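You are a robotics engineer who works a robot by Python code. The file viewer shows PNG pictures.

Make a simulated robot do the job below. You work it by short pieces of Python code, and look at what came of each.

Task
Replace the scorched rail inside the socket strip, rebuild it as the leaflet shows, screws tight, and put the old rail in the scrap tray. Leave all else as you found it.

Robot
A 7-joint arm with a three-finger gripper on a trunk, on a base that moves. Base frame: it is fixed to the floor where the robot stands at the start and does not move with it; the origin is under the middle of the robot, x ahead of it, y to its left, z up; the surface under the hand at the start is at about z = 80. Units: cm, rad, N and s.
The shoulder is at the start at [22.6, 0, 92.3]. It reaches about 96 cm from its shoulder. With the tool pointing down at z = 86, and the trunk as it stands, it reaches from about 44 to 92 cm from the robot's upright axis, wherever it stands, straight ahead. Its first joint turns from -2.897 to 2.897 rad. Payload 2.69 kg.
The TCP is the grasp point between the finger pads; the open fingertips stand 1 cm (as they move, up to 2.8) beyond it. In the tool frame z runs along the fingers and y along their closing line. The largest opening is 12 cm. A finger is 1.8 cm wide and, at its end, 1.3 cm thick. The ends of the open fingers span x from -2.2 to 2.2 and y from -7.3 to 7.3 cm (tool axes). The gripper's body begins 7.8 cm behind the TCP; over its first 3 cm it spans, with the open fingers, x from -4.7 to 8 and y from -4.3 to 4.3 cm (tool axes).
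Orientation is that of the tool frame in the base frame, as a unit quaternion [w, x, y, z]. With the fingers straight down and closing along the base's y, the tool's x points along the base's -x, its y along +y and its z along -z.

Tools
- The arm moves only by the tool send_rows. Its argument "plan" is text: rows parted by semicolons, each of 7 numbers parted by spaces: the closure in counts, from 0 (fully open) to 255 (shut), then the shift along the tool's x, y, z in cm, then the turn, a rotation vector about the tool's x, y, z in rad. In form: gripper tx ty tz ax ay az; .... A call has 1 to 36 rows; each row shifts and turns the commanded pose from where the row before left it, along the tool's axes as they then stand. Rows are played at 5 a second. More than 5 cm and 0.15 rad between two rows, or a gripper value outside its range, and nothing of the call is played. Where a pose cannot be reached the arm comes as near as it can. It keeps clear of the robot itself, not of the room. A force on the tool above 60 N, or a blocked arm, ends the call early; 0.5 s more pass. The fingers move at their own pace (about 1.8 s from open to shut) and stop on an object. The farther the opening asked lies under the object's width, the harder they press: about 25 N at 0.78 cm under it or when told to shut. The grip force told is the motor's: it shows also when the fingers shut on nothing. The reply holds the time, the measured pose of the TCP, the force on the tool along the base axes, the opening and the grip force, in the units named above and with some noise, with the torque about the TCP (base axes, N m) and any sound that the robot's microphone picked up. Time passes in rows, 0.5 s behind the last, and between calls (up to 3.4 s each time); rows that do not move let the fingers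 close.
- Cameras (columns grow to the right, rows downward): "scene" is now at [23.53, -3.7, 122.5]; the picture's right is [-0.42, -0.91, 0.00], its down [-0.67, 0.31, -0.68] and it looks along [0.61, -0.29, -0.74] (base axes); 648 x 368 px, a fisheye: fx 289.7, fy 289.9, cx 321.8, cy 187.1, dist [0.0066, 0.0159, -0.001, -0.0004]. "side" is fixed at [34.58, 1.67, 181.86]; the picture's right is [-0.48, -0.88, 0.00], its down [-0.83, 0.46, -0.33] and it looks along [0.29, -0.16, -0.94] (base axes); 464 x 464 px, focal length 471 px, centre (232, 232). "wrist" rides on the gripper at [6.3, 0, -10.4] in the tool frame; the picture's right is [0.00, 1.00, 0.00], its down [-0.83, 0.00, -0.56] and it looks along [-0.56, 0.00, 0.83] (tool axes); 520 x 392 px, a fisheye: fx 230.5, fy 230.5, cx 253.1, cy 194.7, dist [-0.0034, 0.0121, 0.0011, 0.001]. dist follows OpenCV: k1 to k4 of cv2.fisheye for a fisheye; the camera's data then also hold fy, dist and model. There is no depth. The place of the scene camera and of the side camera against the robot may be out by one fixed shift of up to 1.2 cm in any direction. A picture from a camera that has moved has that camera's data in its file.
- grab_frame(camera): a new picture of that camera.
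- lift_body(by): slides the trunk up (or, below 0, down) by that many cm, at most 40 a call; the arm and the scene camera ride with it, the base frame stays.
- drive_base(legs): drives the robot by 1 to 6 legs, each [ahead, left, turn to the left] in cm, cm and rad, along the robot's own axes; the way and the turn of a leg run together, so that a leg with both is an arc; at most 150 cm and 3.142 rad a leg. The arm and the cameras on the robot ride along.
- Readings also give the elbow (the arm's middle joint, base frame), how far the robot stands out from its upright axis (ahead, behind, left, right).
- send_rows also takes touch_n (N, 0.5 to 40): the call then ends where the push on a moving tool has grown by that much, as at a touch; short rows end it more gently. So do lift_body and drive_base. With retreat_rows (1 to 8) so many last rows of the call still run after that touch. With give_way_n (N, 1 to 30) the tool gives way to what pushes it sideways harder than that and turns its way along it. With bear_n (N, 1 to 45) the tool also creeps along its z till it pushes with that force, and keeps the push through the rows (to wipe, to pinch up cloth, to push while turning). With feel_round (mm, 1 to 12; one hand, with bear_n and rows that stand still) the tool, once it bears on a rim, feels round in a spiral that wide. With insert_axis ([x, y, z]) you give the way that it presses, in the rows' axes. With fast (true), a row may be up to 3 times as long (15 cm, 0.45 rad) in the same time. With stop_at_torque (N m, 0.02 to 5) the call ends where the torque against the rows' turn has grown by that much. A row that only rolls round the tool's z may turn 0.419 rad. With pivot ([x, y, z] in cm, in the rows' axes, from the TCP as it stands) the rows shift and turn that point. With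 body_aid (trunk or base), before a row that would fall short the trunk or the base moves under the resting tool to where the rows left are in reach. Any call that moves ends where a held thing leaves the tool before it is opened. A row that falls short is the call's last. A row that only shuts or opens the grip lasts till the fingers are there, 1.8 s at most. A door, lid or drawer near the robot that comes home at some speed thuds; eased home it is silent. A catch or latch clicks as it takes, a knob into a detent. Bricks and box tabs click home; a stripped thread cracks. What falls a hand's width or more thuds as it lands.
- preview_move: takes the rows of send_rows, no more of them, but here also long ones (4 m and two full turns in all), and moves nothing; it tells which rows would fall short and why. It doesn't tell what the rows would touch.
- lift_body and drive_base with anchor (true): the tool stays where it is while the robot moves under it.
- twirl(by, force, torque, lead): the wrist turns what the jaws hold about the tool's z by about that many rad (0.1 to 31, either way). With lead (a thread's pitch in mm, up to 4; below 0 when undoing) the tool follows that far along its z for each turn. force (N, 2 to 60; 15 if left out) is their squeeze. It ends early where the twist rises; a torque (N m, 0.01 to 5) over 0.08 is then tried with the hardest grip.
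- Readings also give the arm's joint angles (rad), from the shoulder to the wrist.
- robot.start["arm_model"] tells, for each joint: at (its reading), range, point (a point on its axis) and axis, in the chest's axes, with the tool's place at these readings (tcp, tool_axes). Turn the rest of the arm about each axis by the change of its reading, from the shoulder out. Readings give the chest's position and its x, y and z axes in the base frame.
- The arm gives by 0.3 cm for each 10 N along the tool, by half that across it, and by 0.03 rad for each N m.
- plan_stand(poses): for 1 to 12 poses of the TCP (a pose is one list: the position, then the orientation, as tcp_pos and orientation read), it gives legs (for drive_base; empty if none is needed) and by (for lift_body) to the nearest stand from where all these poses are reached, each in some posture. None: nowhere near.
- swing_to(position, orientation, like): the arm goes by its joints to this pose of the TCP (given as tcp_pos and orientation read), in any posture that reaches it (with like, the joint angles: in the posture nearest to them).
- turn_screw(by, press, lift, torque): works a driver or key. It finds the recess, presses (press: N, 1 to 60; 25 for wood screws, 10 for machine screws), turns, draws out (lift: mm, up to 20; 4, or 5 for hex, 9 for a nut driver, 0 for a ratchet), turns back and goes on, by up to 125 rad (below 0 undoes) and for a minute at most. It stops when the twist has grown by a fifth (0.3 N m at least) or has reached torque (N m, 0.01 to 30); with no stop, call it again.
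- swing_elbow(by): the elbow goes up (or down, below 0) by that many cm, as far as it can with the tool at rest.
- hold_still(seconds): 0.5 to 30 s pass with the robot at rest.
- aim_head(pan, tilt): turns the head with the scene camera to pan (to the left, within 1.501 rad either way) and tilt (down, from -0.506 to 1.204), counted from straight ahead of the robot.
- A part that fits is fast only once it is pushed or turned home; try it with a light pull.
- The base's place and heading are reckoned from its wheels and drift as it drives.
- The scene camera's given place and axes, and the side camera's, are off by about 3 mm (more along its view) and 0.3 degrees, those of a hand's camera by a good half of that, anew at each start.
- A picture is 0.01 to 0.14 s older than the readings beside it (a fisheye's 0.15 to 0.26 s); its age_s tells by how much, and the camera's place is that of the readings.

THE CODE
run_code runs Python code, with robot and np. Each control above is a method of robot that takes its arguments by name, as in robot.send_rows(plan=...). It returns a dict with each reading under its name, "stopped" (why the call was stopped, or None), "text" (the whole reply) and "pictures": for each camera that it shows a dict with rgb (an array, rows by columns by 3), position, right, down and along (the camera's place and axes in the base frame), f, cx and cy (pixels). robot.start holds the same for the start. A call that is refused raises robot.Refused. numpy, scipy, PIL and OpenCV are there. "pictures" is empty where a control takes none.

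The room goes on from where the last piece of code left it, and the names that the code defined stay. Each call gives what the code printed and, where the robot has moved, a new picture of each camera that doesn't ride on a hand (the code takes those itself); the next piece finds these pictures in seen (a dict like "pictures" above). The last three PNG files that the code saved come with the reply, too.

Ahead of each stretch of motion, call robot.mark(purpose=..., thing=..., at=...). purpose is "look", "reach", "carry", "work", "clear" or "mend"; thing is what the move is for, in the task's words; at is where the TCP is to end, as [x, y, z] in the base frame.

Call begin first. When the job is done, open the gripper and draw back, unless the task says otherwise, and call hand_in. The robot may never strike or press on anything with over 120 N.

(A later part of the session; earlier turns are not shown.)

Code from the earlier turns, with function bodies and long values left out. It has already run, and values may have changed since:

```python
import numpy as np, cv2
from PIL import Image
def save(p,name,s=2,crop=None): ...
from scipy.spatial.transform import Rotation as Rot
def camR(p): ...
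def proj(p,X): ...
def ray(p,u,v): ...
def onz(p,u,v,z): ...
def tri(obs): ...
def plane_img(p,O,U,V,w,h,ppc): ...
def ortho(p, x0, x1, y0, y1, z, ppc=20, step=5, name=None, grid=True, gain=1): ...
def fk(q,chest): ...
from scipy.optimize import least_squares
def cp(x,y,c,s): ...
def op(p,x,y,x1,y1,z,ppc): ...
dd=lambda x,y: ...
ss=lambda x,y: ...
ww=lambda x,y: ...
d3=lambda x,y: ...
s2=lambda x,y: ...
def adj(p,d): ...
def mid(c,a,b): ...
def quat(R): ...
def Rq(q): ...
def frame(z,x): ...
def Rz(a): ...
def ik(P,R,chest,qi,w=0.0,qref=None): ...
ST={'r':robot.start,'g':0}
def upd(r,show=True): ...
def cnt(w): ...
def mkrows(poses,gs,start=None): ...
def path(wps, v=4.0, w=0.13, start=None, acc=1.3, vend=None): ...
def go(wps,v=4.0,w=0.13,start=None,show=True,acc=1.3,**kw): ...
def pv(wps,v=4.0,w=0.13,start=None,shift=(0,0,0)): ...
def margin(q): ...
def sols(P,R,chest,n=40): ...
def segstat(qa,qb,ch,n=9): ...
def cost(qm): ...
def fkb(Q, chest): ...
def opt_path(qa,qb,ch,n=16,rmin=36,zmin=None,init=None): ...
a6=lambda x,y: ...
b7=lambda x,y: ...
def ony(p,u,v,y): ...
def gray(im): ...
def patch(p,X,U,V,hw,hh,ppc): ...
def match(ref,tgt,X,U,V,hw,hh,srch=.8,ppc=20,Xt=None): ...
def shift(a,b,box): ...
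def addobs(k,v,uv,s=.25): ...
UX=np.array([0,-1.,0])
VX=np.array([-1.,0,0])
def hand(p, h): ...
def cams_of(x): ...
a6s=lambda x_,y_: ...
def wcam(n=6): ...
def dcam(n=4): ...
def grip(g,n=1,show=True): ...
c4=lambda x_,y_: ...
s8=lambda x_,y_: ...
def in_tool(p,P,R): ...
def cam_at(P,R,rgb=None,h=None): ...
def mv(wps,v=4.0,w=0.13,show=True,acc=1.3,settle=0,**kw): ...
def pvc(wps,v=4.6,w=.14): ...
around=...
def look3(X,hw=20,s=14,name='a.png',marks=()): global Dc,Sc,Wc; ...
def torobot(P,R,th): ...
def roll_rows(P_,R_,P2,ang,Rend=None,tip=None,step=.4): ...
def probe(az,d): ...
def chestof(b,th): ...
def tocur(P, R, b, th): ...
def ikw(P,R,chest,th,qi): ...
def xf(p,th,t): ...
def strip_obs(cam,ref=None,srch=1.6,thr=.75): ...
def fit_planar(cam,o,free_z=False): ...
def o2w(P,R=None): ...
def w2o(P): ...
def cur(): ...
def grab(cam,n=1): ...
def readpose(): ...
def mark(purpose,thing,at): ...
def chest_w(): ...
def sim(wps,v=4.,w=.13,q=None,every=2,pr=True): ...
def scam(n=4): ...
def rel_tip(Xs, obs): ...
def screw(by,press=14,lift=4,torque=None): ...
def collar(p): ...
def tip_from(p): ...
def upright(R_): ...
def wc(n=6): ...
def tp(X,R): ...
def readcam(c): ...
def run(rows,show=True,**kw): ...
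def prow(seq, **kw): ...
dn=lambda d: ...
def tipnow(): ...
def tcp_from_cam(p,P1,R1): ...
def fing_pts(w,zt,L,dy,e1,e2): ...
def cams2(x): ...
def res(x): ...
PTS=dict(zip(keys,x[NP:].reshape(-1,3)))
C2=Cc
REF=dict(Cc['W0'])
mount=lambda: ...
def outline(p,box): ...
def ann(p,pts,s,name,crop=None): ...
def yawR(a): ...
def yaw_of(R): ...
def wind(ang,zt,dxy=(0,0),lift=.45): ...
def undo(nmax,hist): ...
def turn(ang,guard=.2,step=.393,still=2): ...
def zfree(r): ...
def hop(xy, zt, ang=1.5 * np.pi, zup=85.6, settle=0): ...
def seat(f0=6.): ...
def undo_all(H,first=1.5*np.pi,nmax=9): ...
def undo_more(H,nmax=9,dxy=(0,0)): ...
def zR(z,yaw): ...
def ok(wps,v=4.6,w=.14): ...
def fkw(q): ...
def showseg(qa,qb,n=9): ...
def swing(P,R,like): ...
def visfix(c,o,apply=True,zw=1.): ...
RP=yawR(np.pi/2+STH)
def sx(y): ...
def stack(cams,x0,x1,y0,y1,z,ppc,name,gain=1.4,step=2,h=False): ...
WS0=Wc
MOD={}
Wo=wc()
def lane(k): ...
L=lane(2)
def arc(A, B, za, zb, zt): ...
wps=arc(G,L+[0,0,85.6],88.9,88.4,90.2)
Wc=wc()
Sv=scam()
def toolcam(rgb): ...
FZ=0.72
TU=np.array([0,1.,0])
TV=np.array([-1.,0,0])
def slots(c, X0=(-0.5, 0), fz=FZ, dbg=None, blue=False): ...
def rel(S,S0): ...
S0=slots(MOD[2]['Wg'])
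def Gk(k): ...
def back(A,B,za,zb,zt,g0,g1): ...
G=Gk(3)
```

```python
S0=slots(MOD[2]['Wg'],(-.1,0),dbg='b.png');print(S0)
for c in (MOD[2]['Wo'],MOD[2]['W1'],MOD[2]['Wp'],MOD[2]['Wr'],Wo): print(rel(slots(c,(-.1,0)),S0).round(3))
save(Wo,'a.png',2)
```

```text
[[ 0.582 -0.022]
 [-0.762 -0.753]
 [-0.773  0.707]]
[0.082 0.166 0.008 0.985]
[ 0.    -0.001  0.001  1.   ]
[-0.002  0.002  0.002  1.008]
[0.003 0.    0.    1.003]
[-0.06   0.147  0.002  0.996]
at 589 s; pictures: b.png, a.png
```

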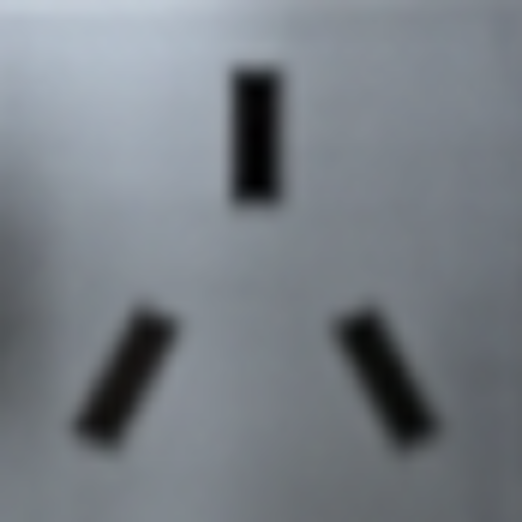

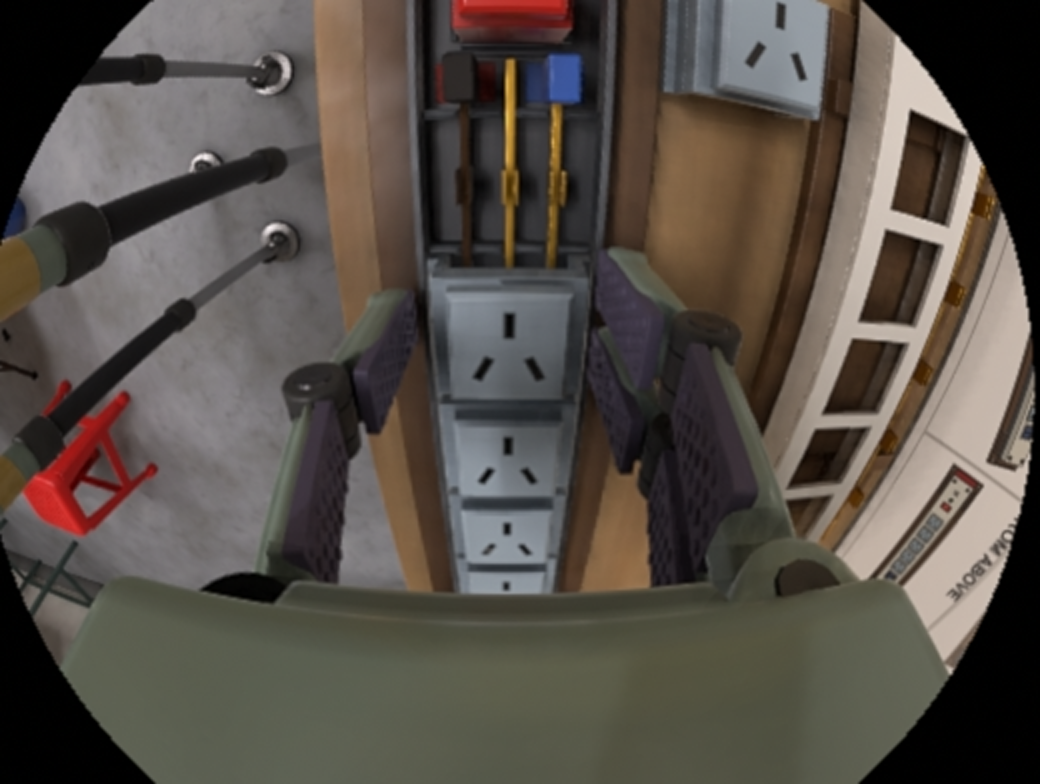

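```python
def centre(c,Pn,ref=None,blue=False,X0=(-.1,0)):
    d=rel(slots(c,X0,blue=blue),S0 if ref is None else ref);print('off',d.round(3))
    assert abs(d[0])<.45 and abs(d[1])<.45 and abs(d[2])<.06,d
    P,R=ST['C'];ST['C']=(np.r_[(Pn-R@np.r_[d[:2],0])[:2],P[2]],R);return d
def say(tag=''):
    r=ST['r'];print(tag,'t',r['time_s'],'P',readpose()[0].round(2),'F',r['wrist_force'],'w',r['gripper_width'],[l for l in r['text'].split('\n') if l.startswith(('heard','mean force'))],r['stopped'])
def take(k,Wo,G):
    M=MOD[k]=dict(G=G,Wo=Wo)
    mv([(G,RP)],v=1,show=False)
    grip(255,2,show=False);say('closed')
    M['Wg']=wc();M['rd']=readpose()
    mark('work','socket' if k<7 else 'USB module',G+[0,0,.7])
    r=mv([(G+[0,0,.7],RP)],v=.35,touch_n=15,show=False);say('lifted')
    return not r['stopped']
def park(k):
    M=MOD[k];L=lane(k)+[0,0,84.14+M['G'][2]-85.4];M['L']=L;nm='socket' if k<7 else 'USB module'
    mark('carry',nm,L)
    w=arc(M['G'],L+[0,0,.7],88.9,88.2,90.1)
    mv(w+[(L,RP)],v=2.6,acc=1.1,settle=2,show=False);say('down')
    M['Wp']=wc()
d=centre(Wo,G)
if take(3,Wo,G): park(3)
save(MOD[3]['Wg'],'a.png',1.5);save(MOD[3].get('Wp',Wo),'b.png',1.5)
```

```text
off [-0.06   0.147  0.002  0.996]
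closed t 590.7 P [50.7  -6.   85.54] F [-0.4, 0.1, -0.2] w 4.41 ['mean force: [0.09, 0.09, -0.02]'] None
lifted t 592.0 P [50.65 -6.09 85.95] F [-0.2, -0.1, -4.6] w 4.41 [] None
down t 594.6 P [58.51 -1.93 87.1 ] F [3.4, -0.3, 3.0] w 4.41 [] stopped in row 11: the force on the tool passed its limit at 64 N (the readings are from after the stop); the commanded pose is now the measured one
at 595 s; hardest force stop 64 N; pictures: scene, side, a.png, b.png
```

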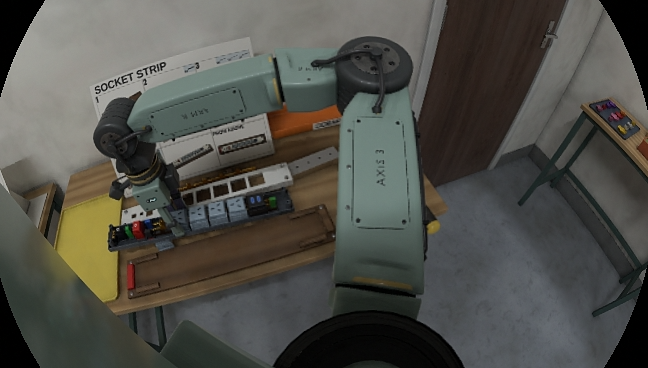

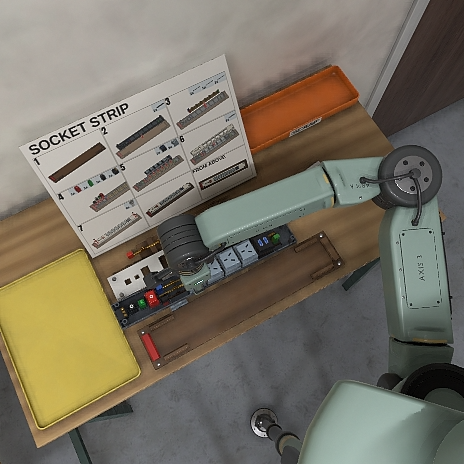

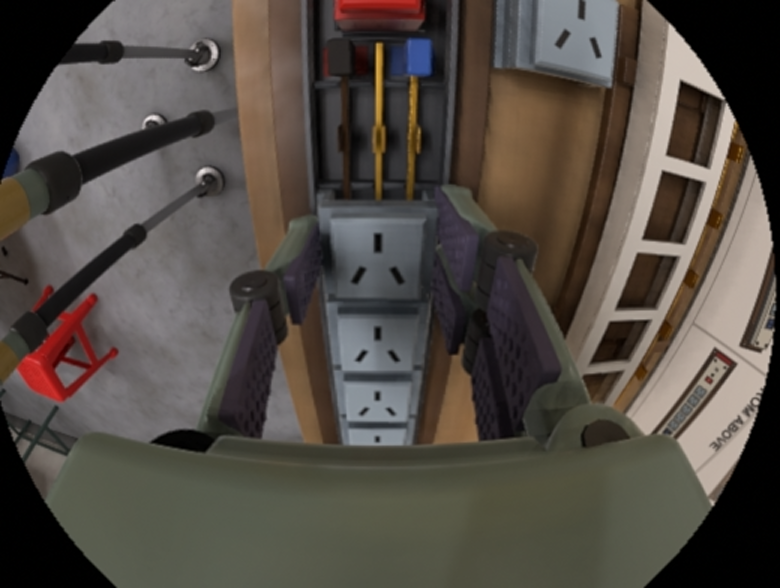

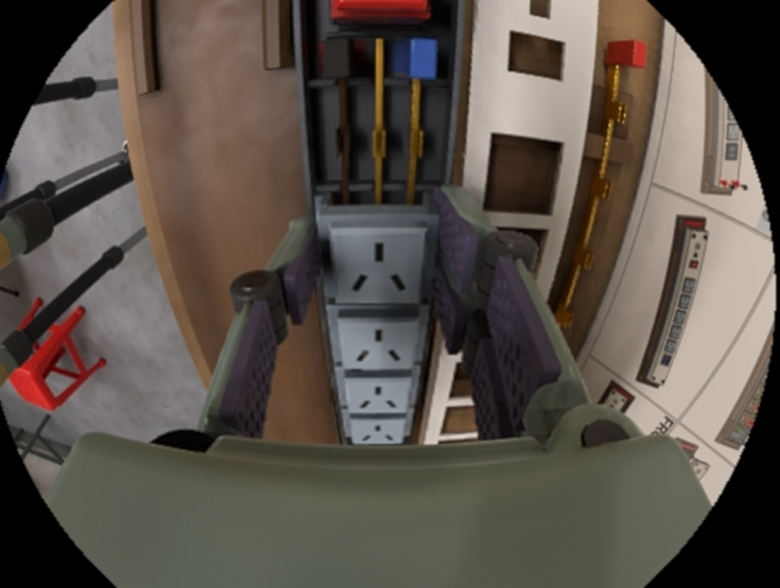

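```python
print(ST['r']['text'])
Wc=wc(8);Sv=scam(8);Dv=dcam(8)
save(Wc,'a.png',2);save(Sv,'b.png',5,(90,160,350,310));save(Dv,'c.png',4,(90,200,360,385))
print(rel(slots(Wc,(-.1,0)),S0),rel(slots(MOD[3]['Wg'],(-.1,0)),S0))
```

```text
time_s: 594.6
tcp_pos: [58.97, -3.21, 87.15]
orientation: [0.003, 0.714, 0.7, 0.013]
wrist_force: [3.4, -0.3, 3.0]
torque: [0.43, -0.04, -0.06]
gripper_width: 4.41
grip_force: 24.6
joint angles: [-0.244, 1.85, -1.55, 1.995, -1.326, 1.459, -0.143]
elbow: [49.1, -38.7, 113.0]
joints allow a turn about the tool's z of: [3.142, -2.793]
trunk travel left (down, up): [-61.0, 0.3]
robot x, y, heading: [3.11, -6.1, -0.826]
stands out: [62.8, 30.6, 49.4, 30.6]
chest position: [11.35, -15.19, 103.04]
chest axes: [[0.6794, -0.7337, 0.0002], [0.7337, 0.6794, 0.0007], [-0.0007, -0.0003, 1.0]]
head pan, tilt: [0.452, 0.901]
stops so far: 1, the hardest at 64 N
stopped in row 11: the force on the tool passed its limit at 64 N (the readings are from after the stop); the commanded pose is now the measured one
[-0.347  0.041 -0.002  0.987] [-0.01   0.004  0.002  1.   ]
at 595 s; pictures: a.png, b.png, c.png
```

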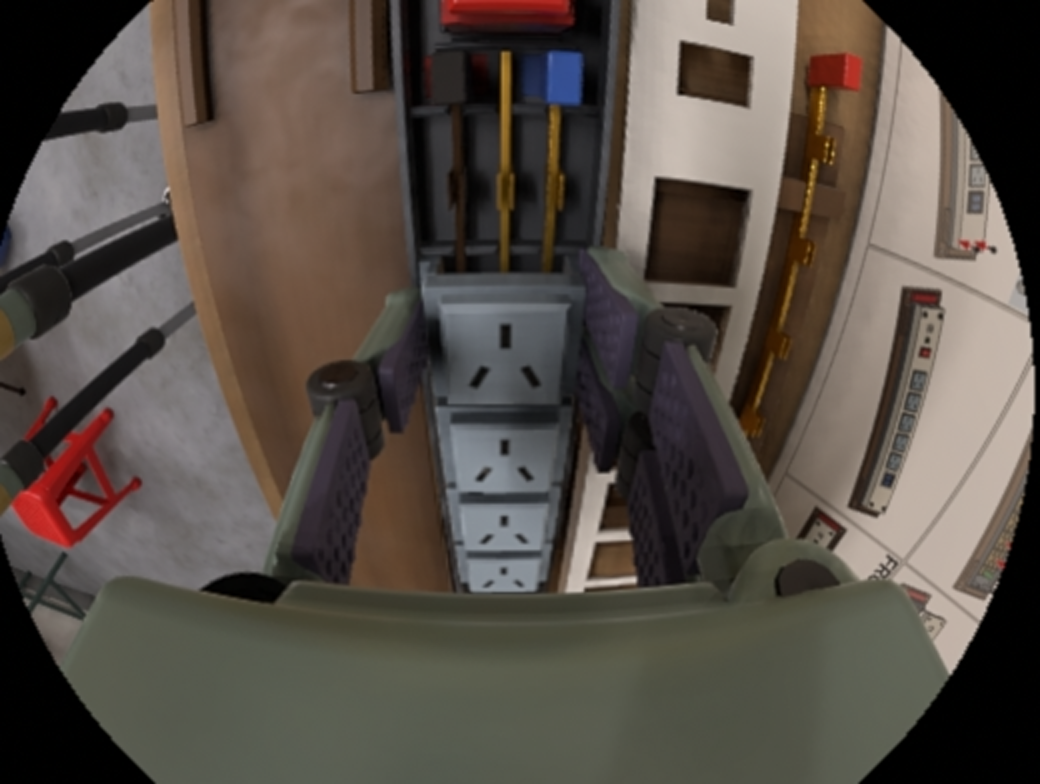

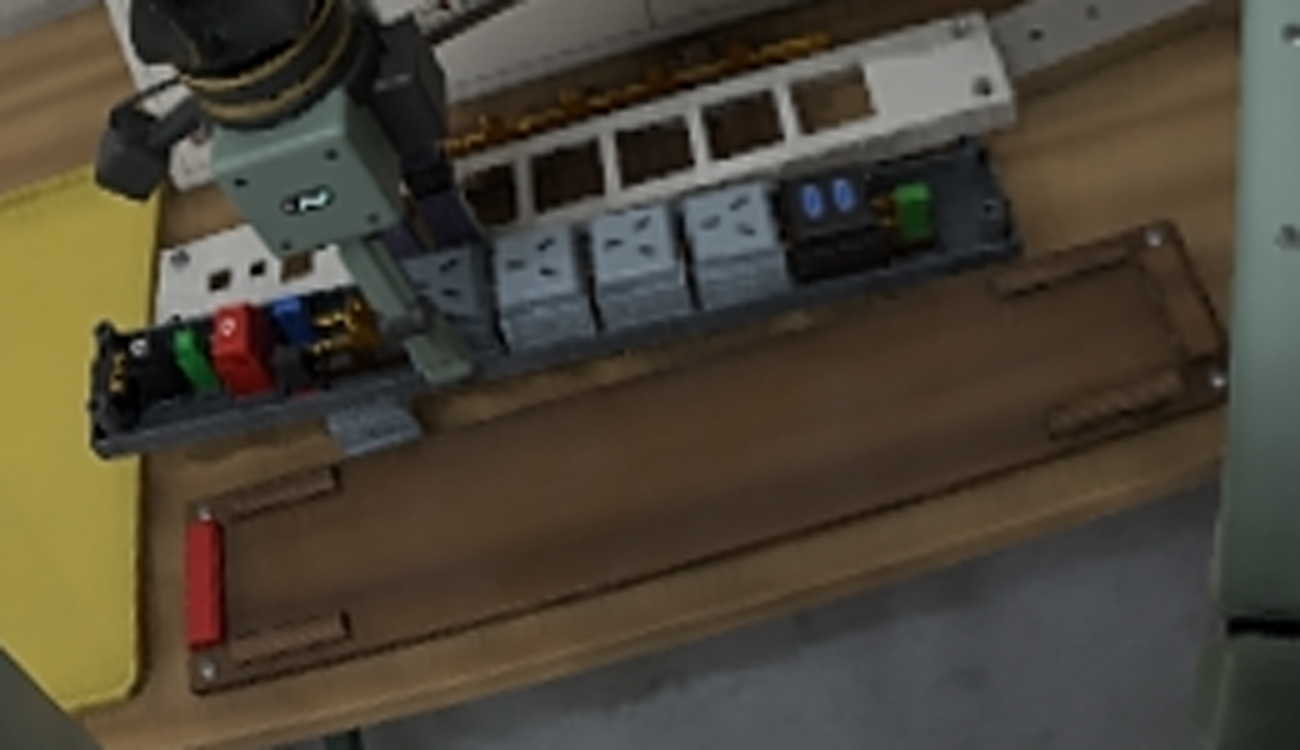

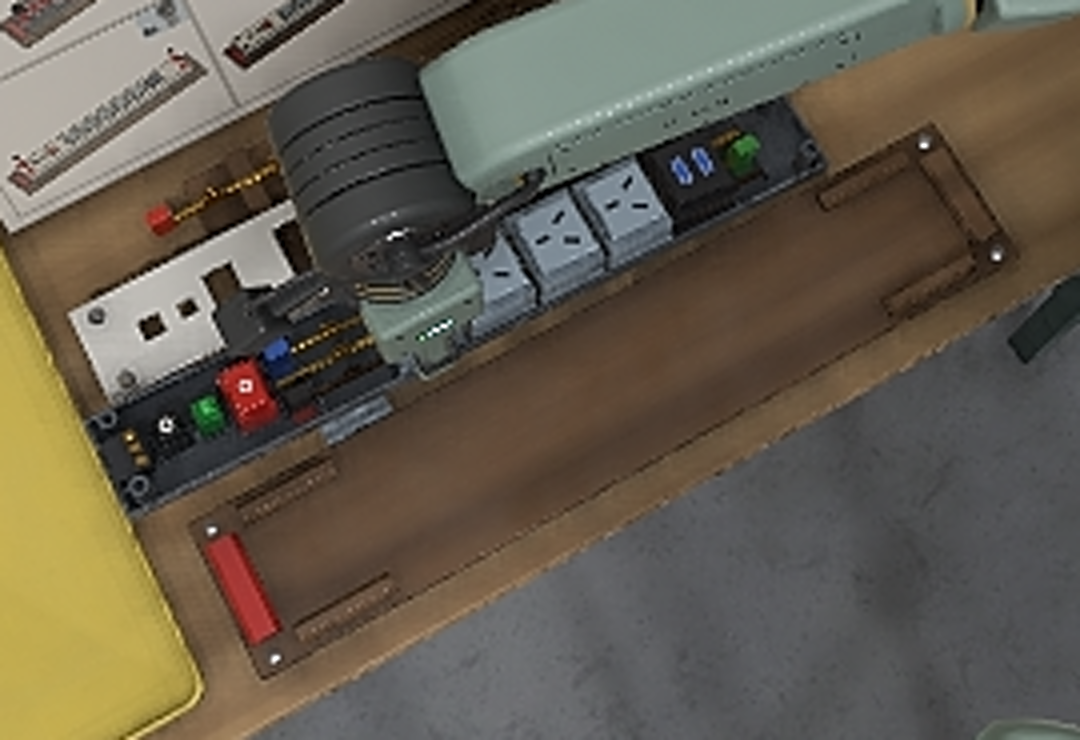

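```python
print(C2.keys() if isinstance(C2,dict) else len(C2))
# shell features (world, shell in the jig)
c=MOD[3]['Wg'];Pg=MOD[3]['G']
cw=cam_at(Pg,RP,c['rgb'])
o=[]
for i in (3,4,5):
    Y,cc=match(WS0,cw,PTS['m%d'%i],UX,VX,1.2,1.2,.6);print(i,(Y-PTS['m%d'%i]).round(3),cc)
k1=(90,200);k2=(90,160)
pairs={'m0':((167,425),(141,347)),'m1':((246,386),(229,326)),'u1':((681,170),(811,201)),'u2':((702,161),(843,196)),'jLn':((275,659),(208,671)),'jLf':((211,530),(205,513)),'jRf':((924,144),(1154,238)),'jRn':((996,255),(1217,381))}
for k,(a,b) in pairs.items():
    X,e=tri([(Dv,*cp(*a,k1,4)),(Sv,*cp(*b,k2,5))]);print(k,X.round(2),e)
print(readpose()[0],Rot.from_matrix(readpose()[1]@RP.T).as_rotvec())
```

```text
dict_keys(['W0', 'W2', 'W5', 'V0', 'V2', 'V3', 'V6', 'S0', 'S5', 'D'])
3 [0.022 0.2   0.   ] 0.77611434
4 [0.039 0.256 0.   ] 0.785693
5 [0.04  0.329 0.   ] 0.9718546
m0 [58.33 11.26 88.42] [array([ 0. , -0.1]), array([-0.,  0.])]
m1 [58.32  7.   88.05] [array([ 0.1, -0.2]), array([-0.1,  0.1])]
u1 [ 58.47 -18.28  85.04] [array([ 0., -0.]), array([-0.,  0.])]
u2 [ 58.44 -19.6   84.78] [array([ 0.1, -0.1]), array([-0.1,  0.1])]
jLn [46.61 12.14 81.51] [array([ 0. , -0.2]), array([-0.1,  0.2])]
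jLf [54.11 12.22 81.4 ] [array([ 0.1, -0.4]), array([-0.2,  0.3])]
jRf [ 54.2  -31.75  81.44] [array([ 0.2, -0.2]), array([-0.3,  0.2])]
jRn [ 46.9  -31.82  81.22] [array([ 0.1, -0.1]), array([-0.2,  0.1])]
[58.511 -1.929 87.1  ] [ 0.015 -0.023  0.001]
at 595 s; pictures: none, as the robot has not moved
```

```python
P0,R0=ST['C']
def Rx(a): return Rot.from_rotvec([a,0,0]).as_matrix()
def Ry(a): return Rot.from_rotvec([0,a,0]).as_matrix()
R1=Rx(-0.108)@RP
mark('mend','base shell',P0+[0,0,1.4])
r=mv([(P0+[0,0,.6],R0),(P0+[-.1,0.1,1.4],R1)],v=.35,w=.03,settle=3,touch_n=15)
Wc=wc(8);Sv=scam(8);Dv=dcam(8)
save(Wc,'a.png',2);save(Sv,'b.png',5,(90,160,350,310));save(Dv,'c.png',4,(90,200,360,385))
```

```text
t 597.3 tcp [58.86, -3.17, 88.14] q [0.035, 0.713, 0.699, -0.043] F [-0.6, 0.4, -3.9] T [0.23, -0.02, 0.0] w 4.41 gf 23.8 stop: None
    mean force: [0.03, 0.0, -4.12]
    joint angles: [-0.332, 1.899, -1.576, 1.925, -1.271, 1.562, -0.138]
    joints allow a turn about the tool's z of: [3.142, -2.793]
    stops so far: 1, the hardest at 64 N
    resid [-0.09  0.   -0.31] [-1.5  8.5  1.2]
at 597 s; pictures: scene, side, a.png, b.png, c.png
```

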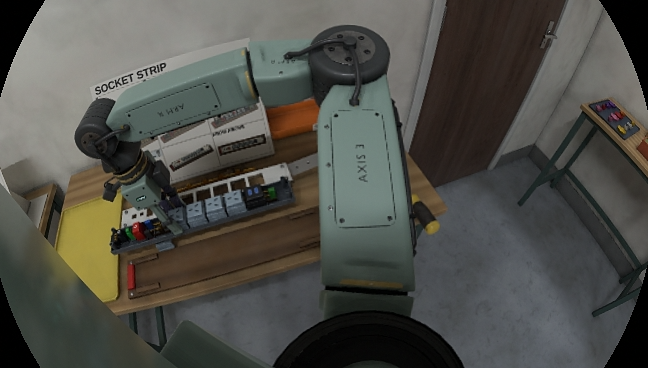

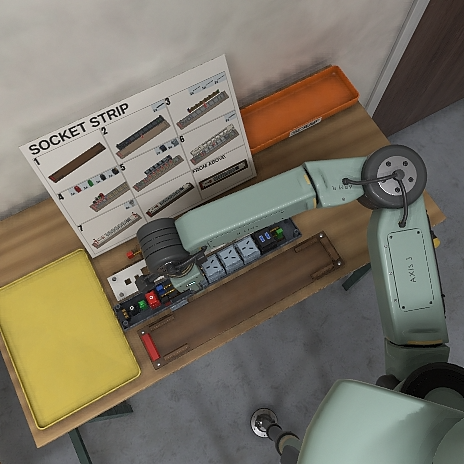

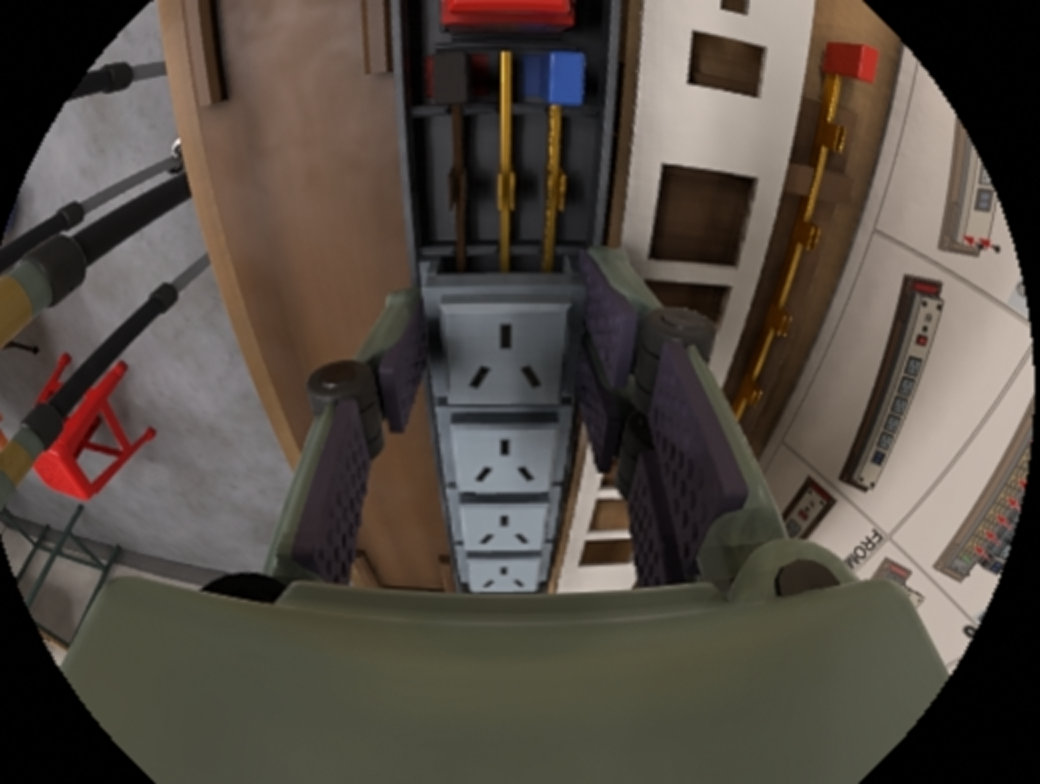

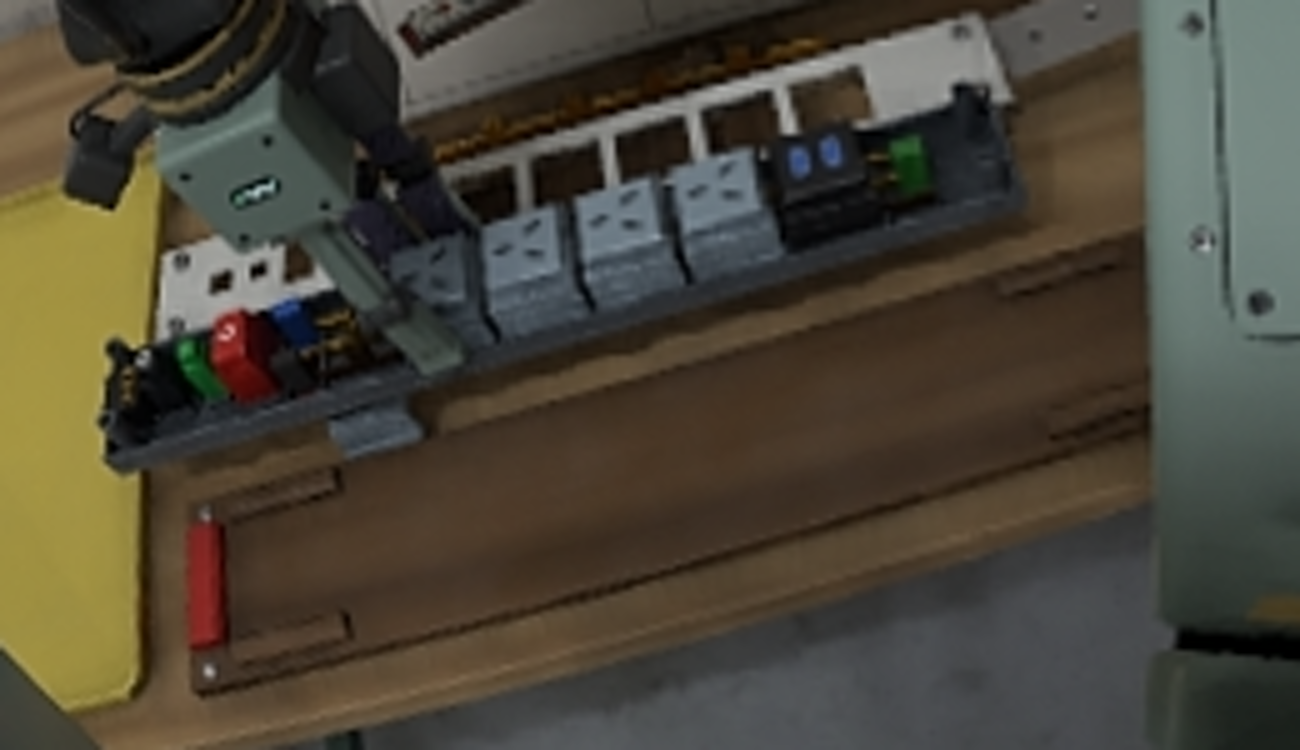

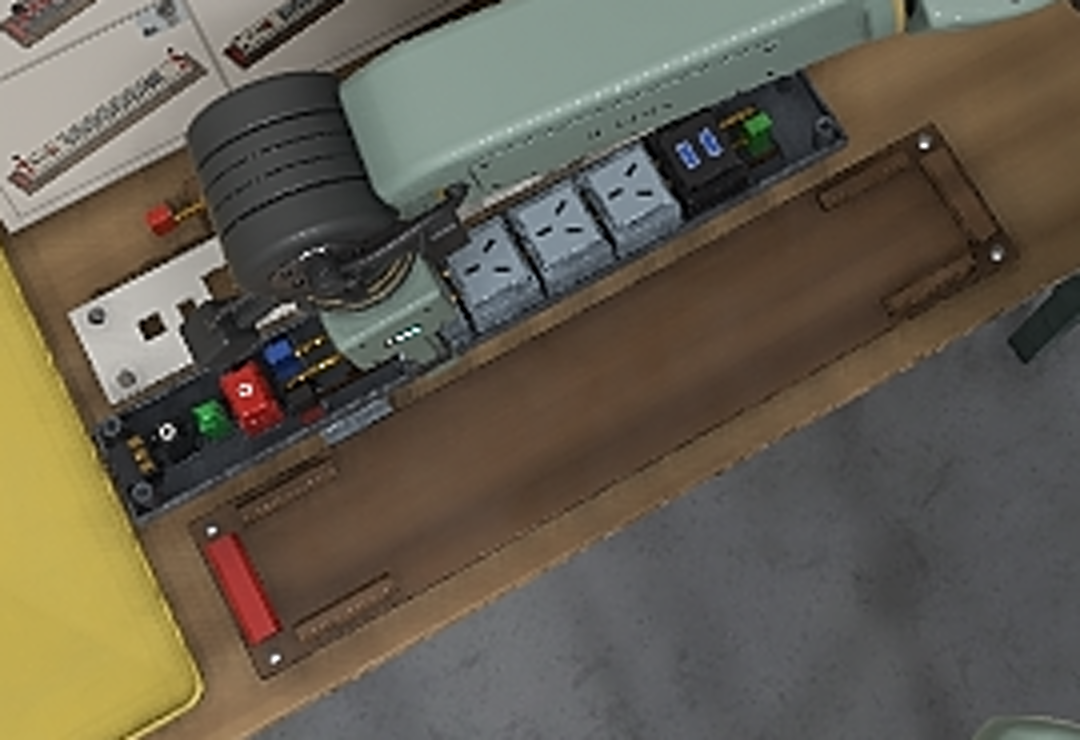

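```python
def blob(c,uv,r=4):
    u,v=int(round(uv[0])),int(round(uv[1]))
    for _ in range(2):
        g=c['rgb'][v-r:v+r+1,u-r:u+r+1].astype(float).min(2);w=np.clip(g-(np.median(g)+.4*(g.max()-np.median(g))),0,None)
        yy,xx=np.indices(w.shape);uu,vv=u-r+(w*xx).sum()/w.sum(),v-r+(w*yy).sum()/w.sum();u,v=int(round(uu)),int(round(vv))
    return np.array([uu,vv]),g.max()-np.median(g)
D0=C2['D']
JIG={}
for k,X in dict(jLn=[46.8,12.2,81],jLf=[54.3,12.2,81],jRf=PTS['jB'],jRn=PTS['jA']).items():
    uv,s=blob(Dv,proj(Dv,X));uv0,_=blob(D0,proj(D0,X));JIG[k]=onz(Dv,*uv,81.0);print(k,JIG[k].round(2),(uv-uv0).round(2),s)
# reference positions of shell features as the side camera saw them in the jig
FT={0:(WS0,.45),1:(WS0,.6),4:(WS0,1.3),5:(WS0,1.3),6:(REF,1.3),7:(REF,1.3)}
def feat(c,i,T,srch=.7):
    X=PTS['m%d'%i];Xt=T[1]@(X-SC0)+SC0+T[0];ref,h=FT[i]
    Y,cc=match(ref,c,X,UX,VX,h,h,srch,Xt=Xt)
    return (proj(c,Y) if cc>.6 else None),cc
SC0=np.array([50.62,-6.37,84.72])
I0=(np.zeros(3),np.eye(3))
DB={}
for i in FT:
    u,cc=feat(D0,i,I0);DB[i]=u-proj(D0,PTS['m%d'%i]) if u is not None else np.zeros(2);print(i,DB[i].round(2),round(float(cc),2))
def scenefix(S):
    o=[]
    for k,X in JIG.items():
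        uv,s=blob(S,proj(S,X),3)
        if s>45 and np.linalg.norm(uv-proj(S,X))<3: o.append((X,uv))
    f=lambda v:np.r_[np.concatenate([proj(xf(S,0,v),X)-uv for X,uv in o]),v*.3]
    s=least_squares(f,np.zeros(3));print('scene fix',len(o),s.x.round(2),np.std(s.fun).round(2));return xf(S,0,s.x)
def shellpose(D,S,T0):
    S=scenefix(S);T=T0
    for it in range(2):
        o=[]
        for i in FT:
            for c,b in ((D,DB[i]),(S,0)):
                u,cc=feat(c,i,T,.9 if it==0 else .5)
                if u is not None: o.append((c,i,u-b))
        def f(v):
            R=Rot.from_rotvec([v[3],0,v[4]]).as_matrix()
            return np.concatenate([proj(c,R@(PTS['m%d'%i]-SC0)+SC0+v[:3])-u for c,i,u in o])
        rv=Rot.from_matrix(T[1]).as_rotvec()
        s=least_squares(f,np.r_[T[0],rv[0],rv[2]],loss='soft_l1',f_scale=.3);v=s.x;T=(v[:3],Rot.from_rotvec([v[3],0,v[4]]).as_matrix())
    print('shell',v[:3].round(3),'pitch %.4f yaw %.4f'%(v[3],v[4]),[('D' if c is D else 'S')+str(i) for c,i,u in o],s.fun.round(1))
    return T
T=shellpose(Dv,Sv,(np.array([7.7,3.5,2.9]),np.eye(3)))
```

```text
jLn [46.67 12.2  81.  ] [ 0. -0.] 194.0
jLf [54.12 12.29 81.  ] [-3.52  0.43] 206.0
jRf [ 54.22 -31.77  81.  ] [ 0.46 -2.69] 223.0
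jRn [ 46.85 -31.83  81.  ] [-0.05  0.13] 191.0
0 [ 0.09 -0.29] 0.83
1 [-0.4  -0.28] 0.9
4 [-0.39 -0.29] 0.97
5 [-0.57 -0.3 ] 0.93
6 [ 0.05 -0.04] 0.95
7 [ 0.09 -0.01] 0.92
scene fix 2 [-0.29 -0.21  0.04] 0.1
shell [7.642 3.908 3.061] pitch 0.0116 yaw 0.0042 ['D0', 'S0', 'D1', 'S1', 'D4', 'S4', 'D5', 'S5', 'D6', 'S6', 'D7', 'S7'] [ 0.2 -0.  -0.1  0.1  0.1 -0.1  0.1 -0.   0.1 -0.3 -0.3 -0.   0.1 -0.1 -0.   0.2  0.1 -0.1 -0.5  0.1 -0.  -0.  -0.4  0.2]
at 597 s; pictures: none, as the robot has not moved
```

```python
def goal(T,dz):
    P,R=ST['C'];Ri=T[1].T
    return Ri@(P-SC0-T[0])+SC0+[0,0,dz],Ri@R
Pn,Rn=goal(T,1.7);P=ST['C'][0];print(Pn)
mark('mend','base shell',Pn-[0,0,1.7])
mid=np.r_[P[:2]*.25+Pn[:2]*.75,P[2]]
r=mv([(mid,Rn),(Pn,Rn)],v=1.1,w=.03,acc=.8,settle=3)
Wc=wc(8);Sv=scam(8);Dv=dcam(8)
T=shellpose(Dv,Sv,(np.array([0,0,1.7]),np.eye(3)))
save(Wc,'a.png',2);save(Sv,'b.png',5,(90,170,350,320));save(Dv,'c.png',4,(110,210,370,385))
```

```text
[50.772 -5.729 87.132]
t 600.6 tcp [50.96, -6.92, 86.83] q [0.041, 0.716, 0.696, -0.046] F [0.5, 0.3, -4.3] T [0.22, -0.04, 0.02] w 4.41 gf 23.4 stop: None
    mean force: [-0.07, 0.13, -4.05]
    joint angles: [-0.197, 1.85, -1.499, 2.218, -1.293, 1.583, 0.04]
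    joints allow a turn about the tool's z of: [2.967, -2.967]
    stops so far: 1, the hardest at 64 N
    resid [-0.2  -0.05 -0.26] [-3.9  5.  -1.8]
scene fix 3 [-0.1  -0.07 -0.24] 0.13
shell [0.015 0.02  1.625] pitch -0.0097 yaw -0.0080 ['D0', 'S0', 'D1', 'S1', 'S4', 'D5', 'S5', 'D6', 'S6', 'D7', 'S7'] [ 0.1 -0.  -0.2  0.2 -0.  -0.1  0.2 -0.1  0.  -0.2  0.1  0.   0.4  0.  -0.1  0.2 -0.2 -0.2 -0.1  0.3 -0.1 -0. ]
at 601 s; pictures: scene, side, a.png, b.png, c.png
```

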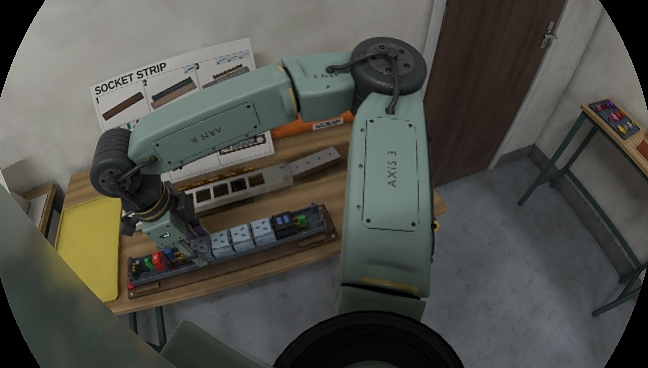

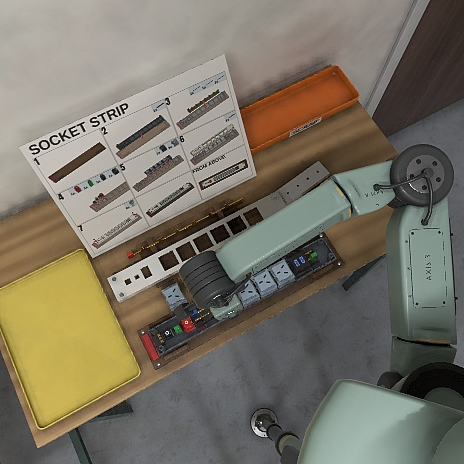

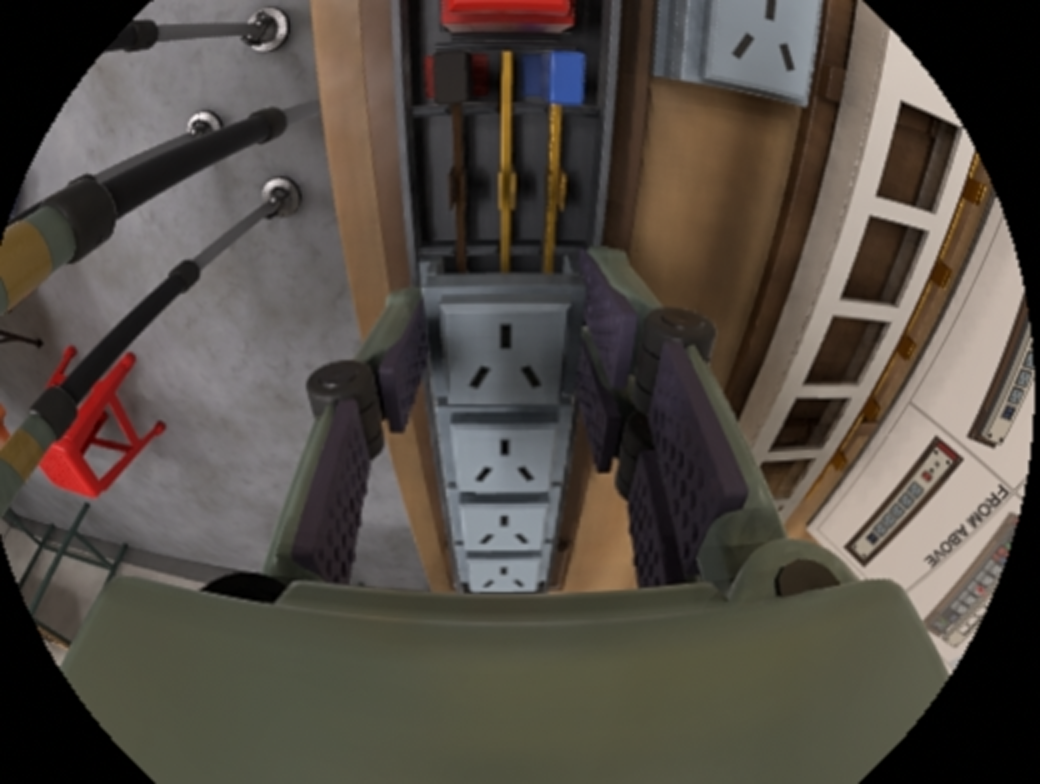

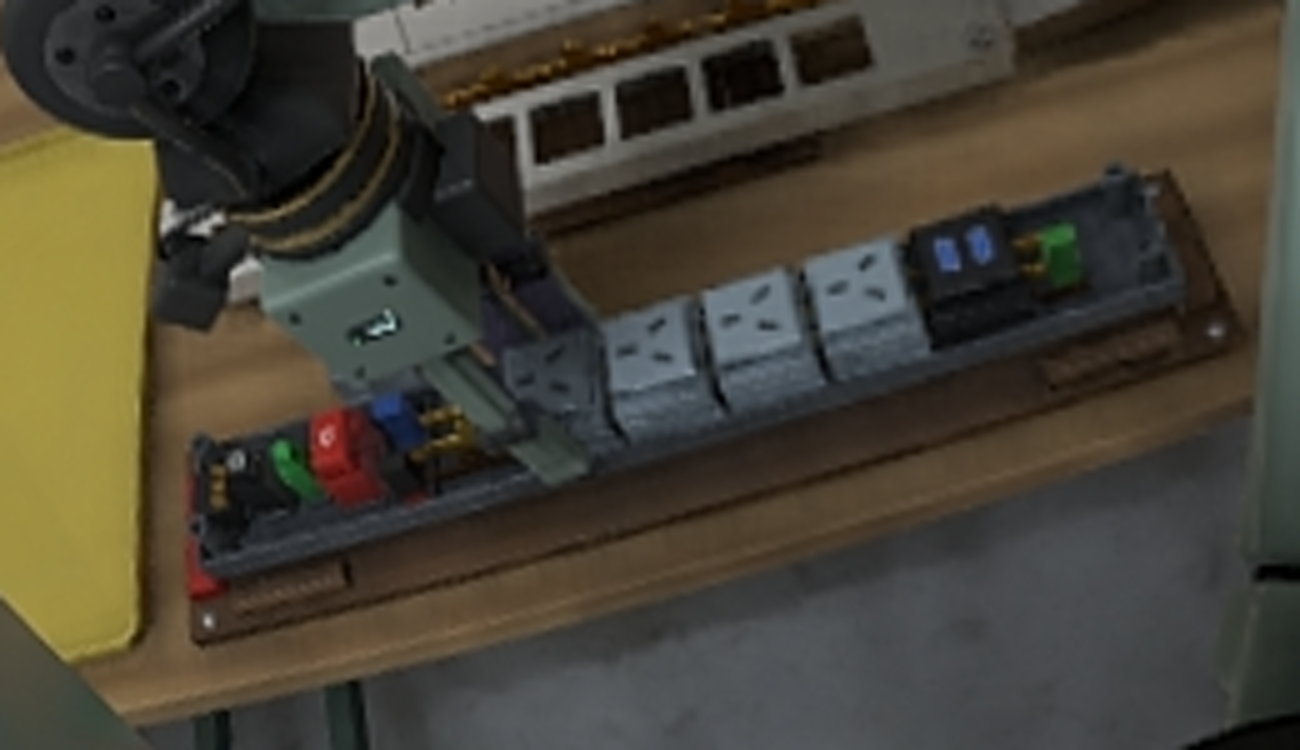

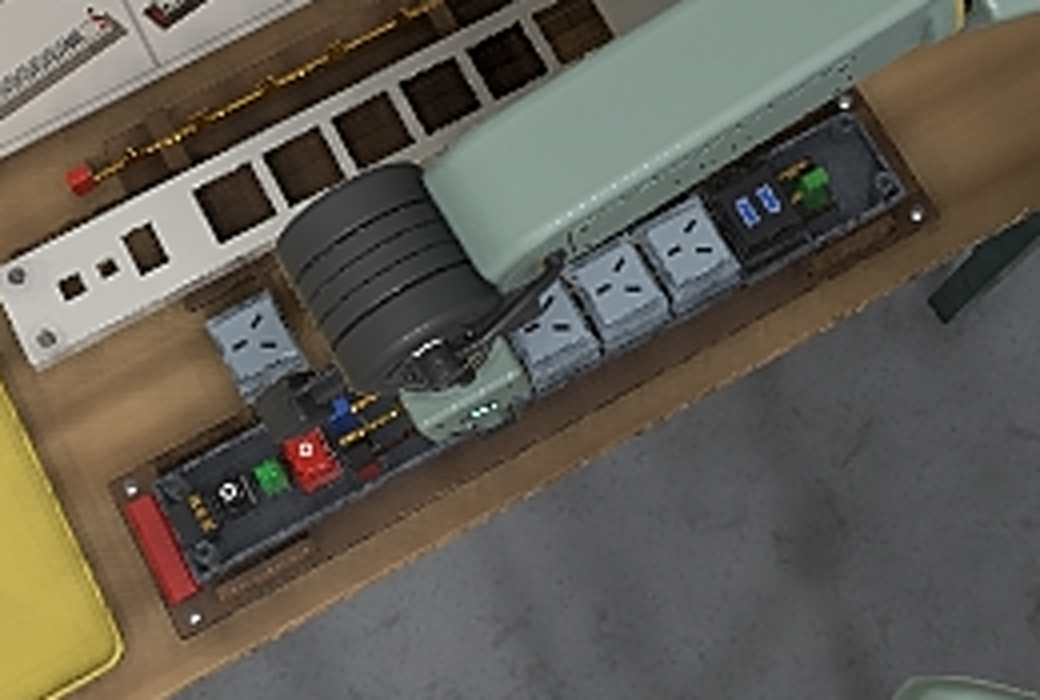

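```python
T=(T[0],Rot.from_rotvec([-0.007,0,-0.0075]).as_matrix())
Pa,Ra=goal(T,1.2);Pb,Rb=goal(T,-0.3)
r=mv([(Pa,Ra),(Pb,Rb)],v=.2,w=.005,touch_n=4.5)
grip(255,3,show=False);say()
Wc=wc(8);Sv=scam(8);Dv=dcam(8)
T=shellpose(Dv,Sv,(np.array([0,0,0.2]),np.eye(3)))
save(Wc,'a.png',2);save(Sv,'b.png',5,(90,170,350,320))
```

```text
t 603.3 tcp [51.01, -6.8, 85.51] q [0.041, 0.714, 0.698, -0.045] F [0.6, 0.8, -2.9] T [0.09, -0.11, -0.11] w 4.41 gf 24.0 stop: stopped in row 11: the force on the tool changed by as much as was asked; the commanded pose now lies on the row's line, as far along as the tool got
    joint angles: [-0.199, 1.834, -1.531, 2.229, -1.326, 1.562, 0.044]
    joints allow a turn about the tool's z of: [2.967, -2.967]
    heard: pop
    stops so far: 1, the hardest at 64 N
    stopped in row 11: the force on the tool changed by as much as was asked; the commanded pose now lies on the row's line, as far along as the tool got
 t 603.9 P [50.63 -5.77 85.49] F [0.8, 3.1, -3.4] w 4.41 ['mean force: [0.94, 2.04, -2.77]'] None
scene fix 4 [-0.09 -0.02 -0.25] 0.16
shell [-0.015 -0.022  0.362] pitch -0.0021 yaw -0.0026 ['D0', 'S0', 'D1', 'S1', 'S4', 'D5', 'S5', 'D6', 'S6', 'D7', 'S7'] [-0.1  0.1 -0.1 -0.  -0.1  0.   0.2 -0.   0.1 -0.1  0.   0.1  0.4 -0.1 -0.1  0.2  0.  -0.2 -0.1  0.2  0.  -0.2]
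at 604 s; pictures: scene, side, a.png, b.png
```

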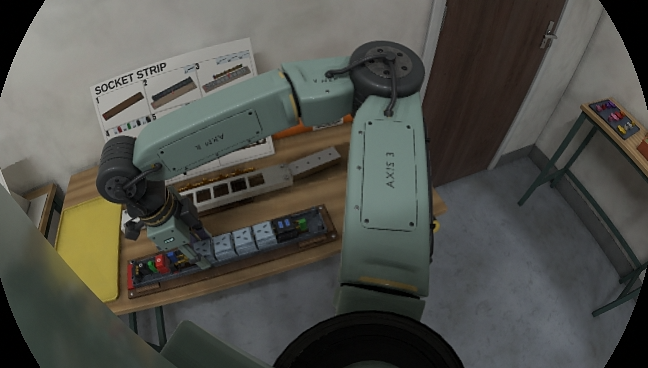

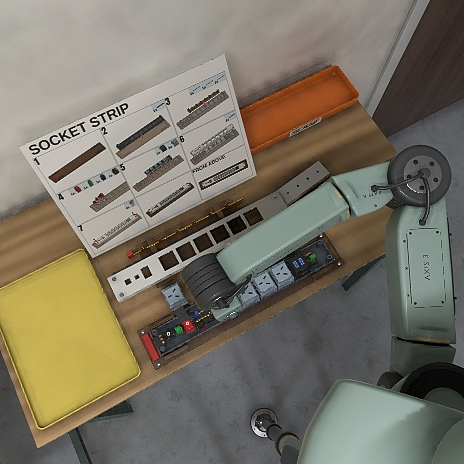

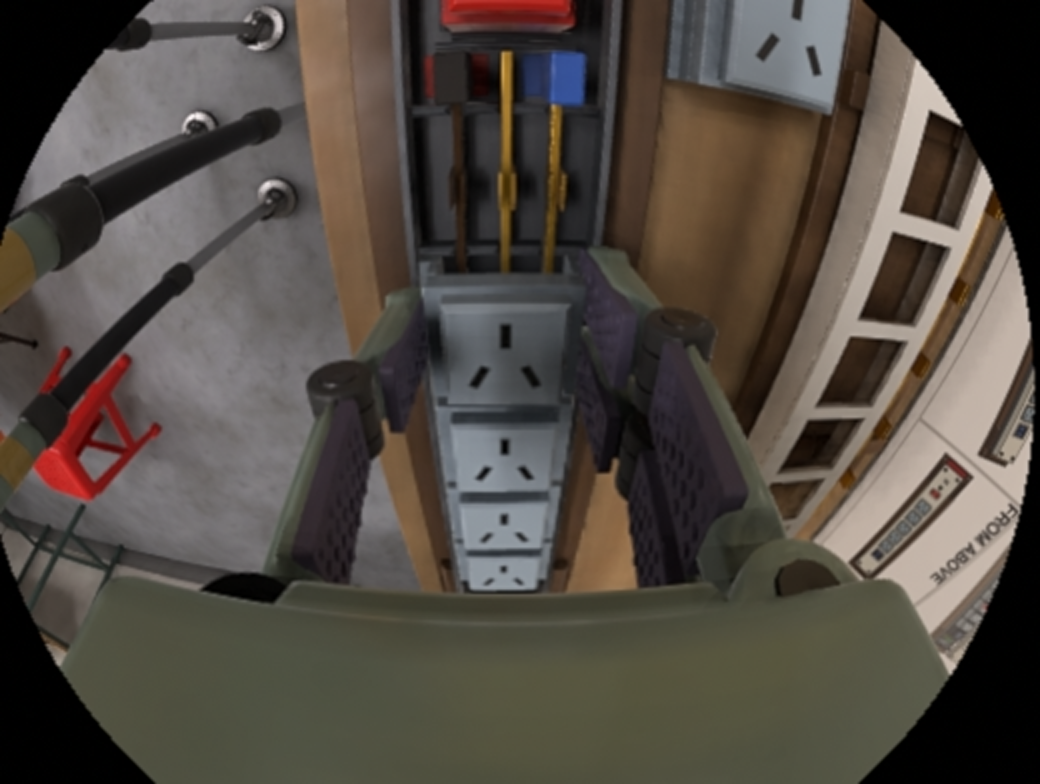

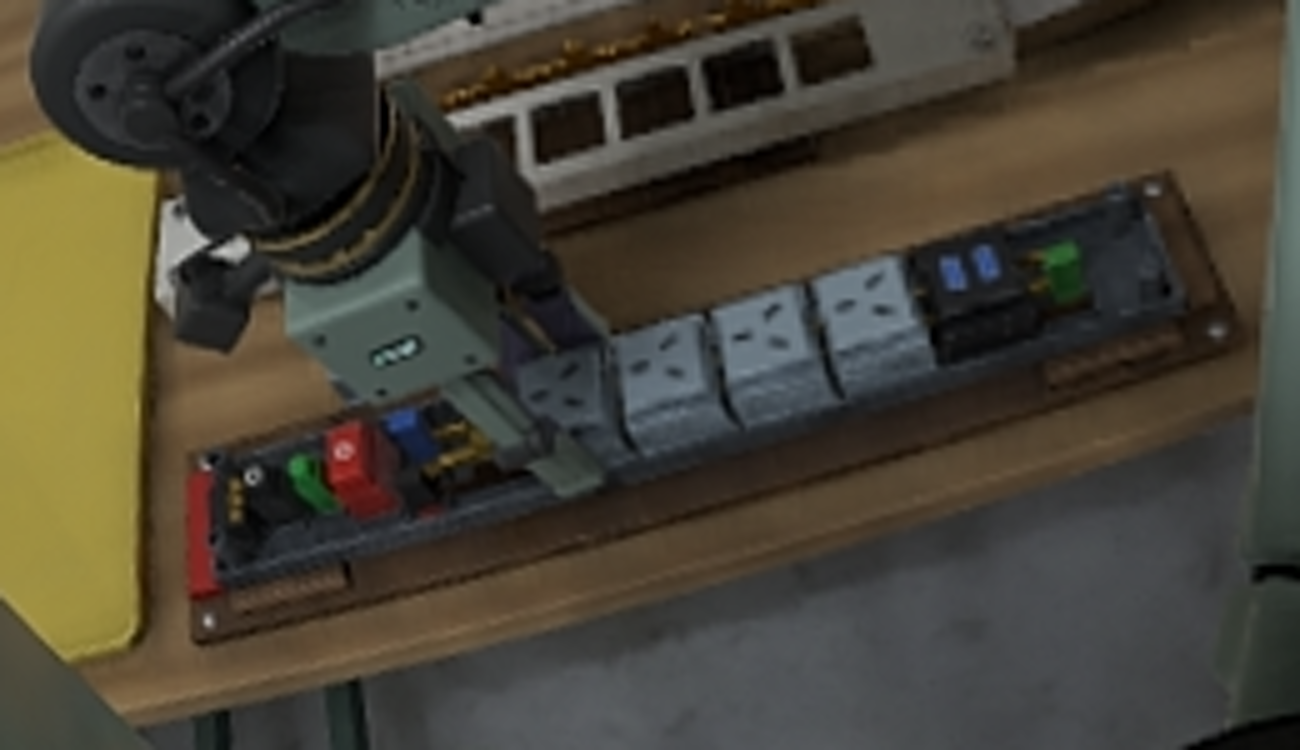

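```python
def step(d,n=2,R=None,g=None,**kw):
    P,R0=ST['C'];R=R0 if R is None else R;g=ST['g'] if g is None else g
    rows=mkrows([(P+d,R)]*(1+n),[g]*(1+n),(P,R0))
    r=upd(robot.send_rows(plan='; '.join(rows),**kw),False);ST['g']=g
    ST['C']=(P+d,R) if not r['stopped'] else readpose()
    say();print('     T',r['torque']);return r
def mf():
    for l in ST['r']['text'].split('\n'):
        if l.startswith('mean force'): return np.array(eval(l.split(':')[1]))
    return np.array(ST['r']['wrist_force'])
ST['C']=(ST['C'][0],Rb)
step(np.array([0.02,0.05,-.17]),3)
for i in range(3):
    if mf()[2]>0.8: break
    step(np.array([0,0,-.12]),3)
Wc=wc(8);Sv=scam(8);Dv=dcam(8)
T=shellpose(Dv,Sv,(np.array([0,0,0.]),np.eye(3)))
save(Wc,'a.png',2)
```

```text
t 604.8 P [50.63 -5.76 85.49] F [-0.4, 0.7, -0.9] w 4.41 ['mean force: [0.05, 0.77, -0.47]'] None
     T [0.08, -0.1, -0.1]
 t 605.7 P [50.65 -5.81 85.25] F [0.4, 0.4, -2.4] w 4.41 ['mean force: [0.19, 0.79, 0.66]'] None
     T [0.09, -0.06, 0.06]
 t 606.6 P [50.66 -5.77 85.26] F [0.1, -0.2, 0.2] w 4.41 ['mean force: [-0.28, 0.01, -0.2]'] None
     T [0.06, -0.13, 0.09]
 t 607.5 P [50.65 -5.77 85.25] F [-0.6, 0.0, 3.4] w 4.41 ['mean force: [-0.73, -0.35, 2.83]'] None
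     T [0.09, -0.14, 0.07]
scene fix 4 [-0.08 -0.02 -0.26] 0.13
shell [ 0.038 -0.037  0.075] pitch 0.0109 yaw -0.0003 ['D0', 'S0', 'D1', 'S1', 'S4', 'D5', 'S5', 'D6', 'S6', 'D7', 'S7'] [-0.   0.  -0.   0.  -0.1 -0.1 -0.1  0.1  0.2 -0.2 -0.   0.1  0.5  0.1 -0.1  0.2 -0.  -0.3 -0.1  0.3  0.  -0.2]
at 608 s; pictures: scene, side, a.png
```

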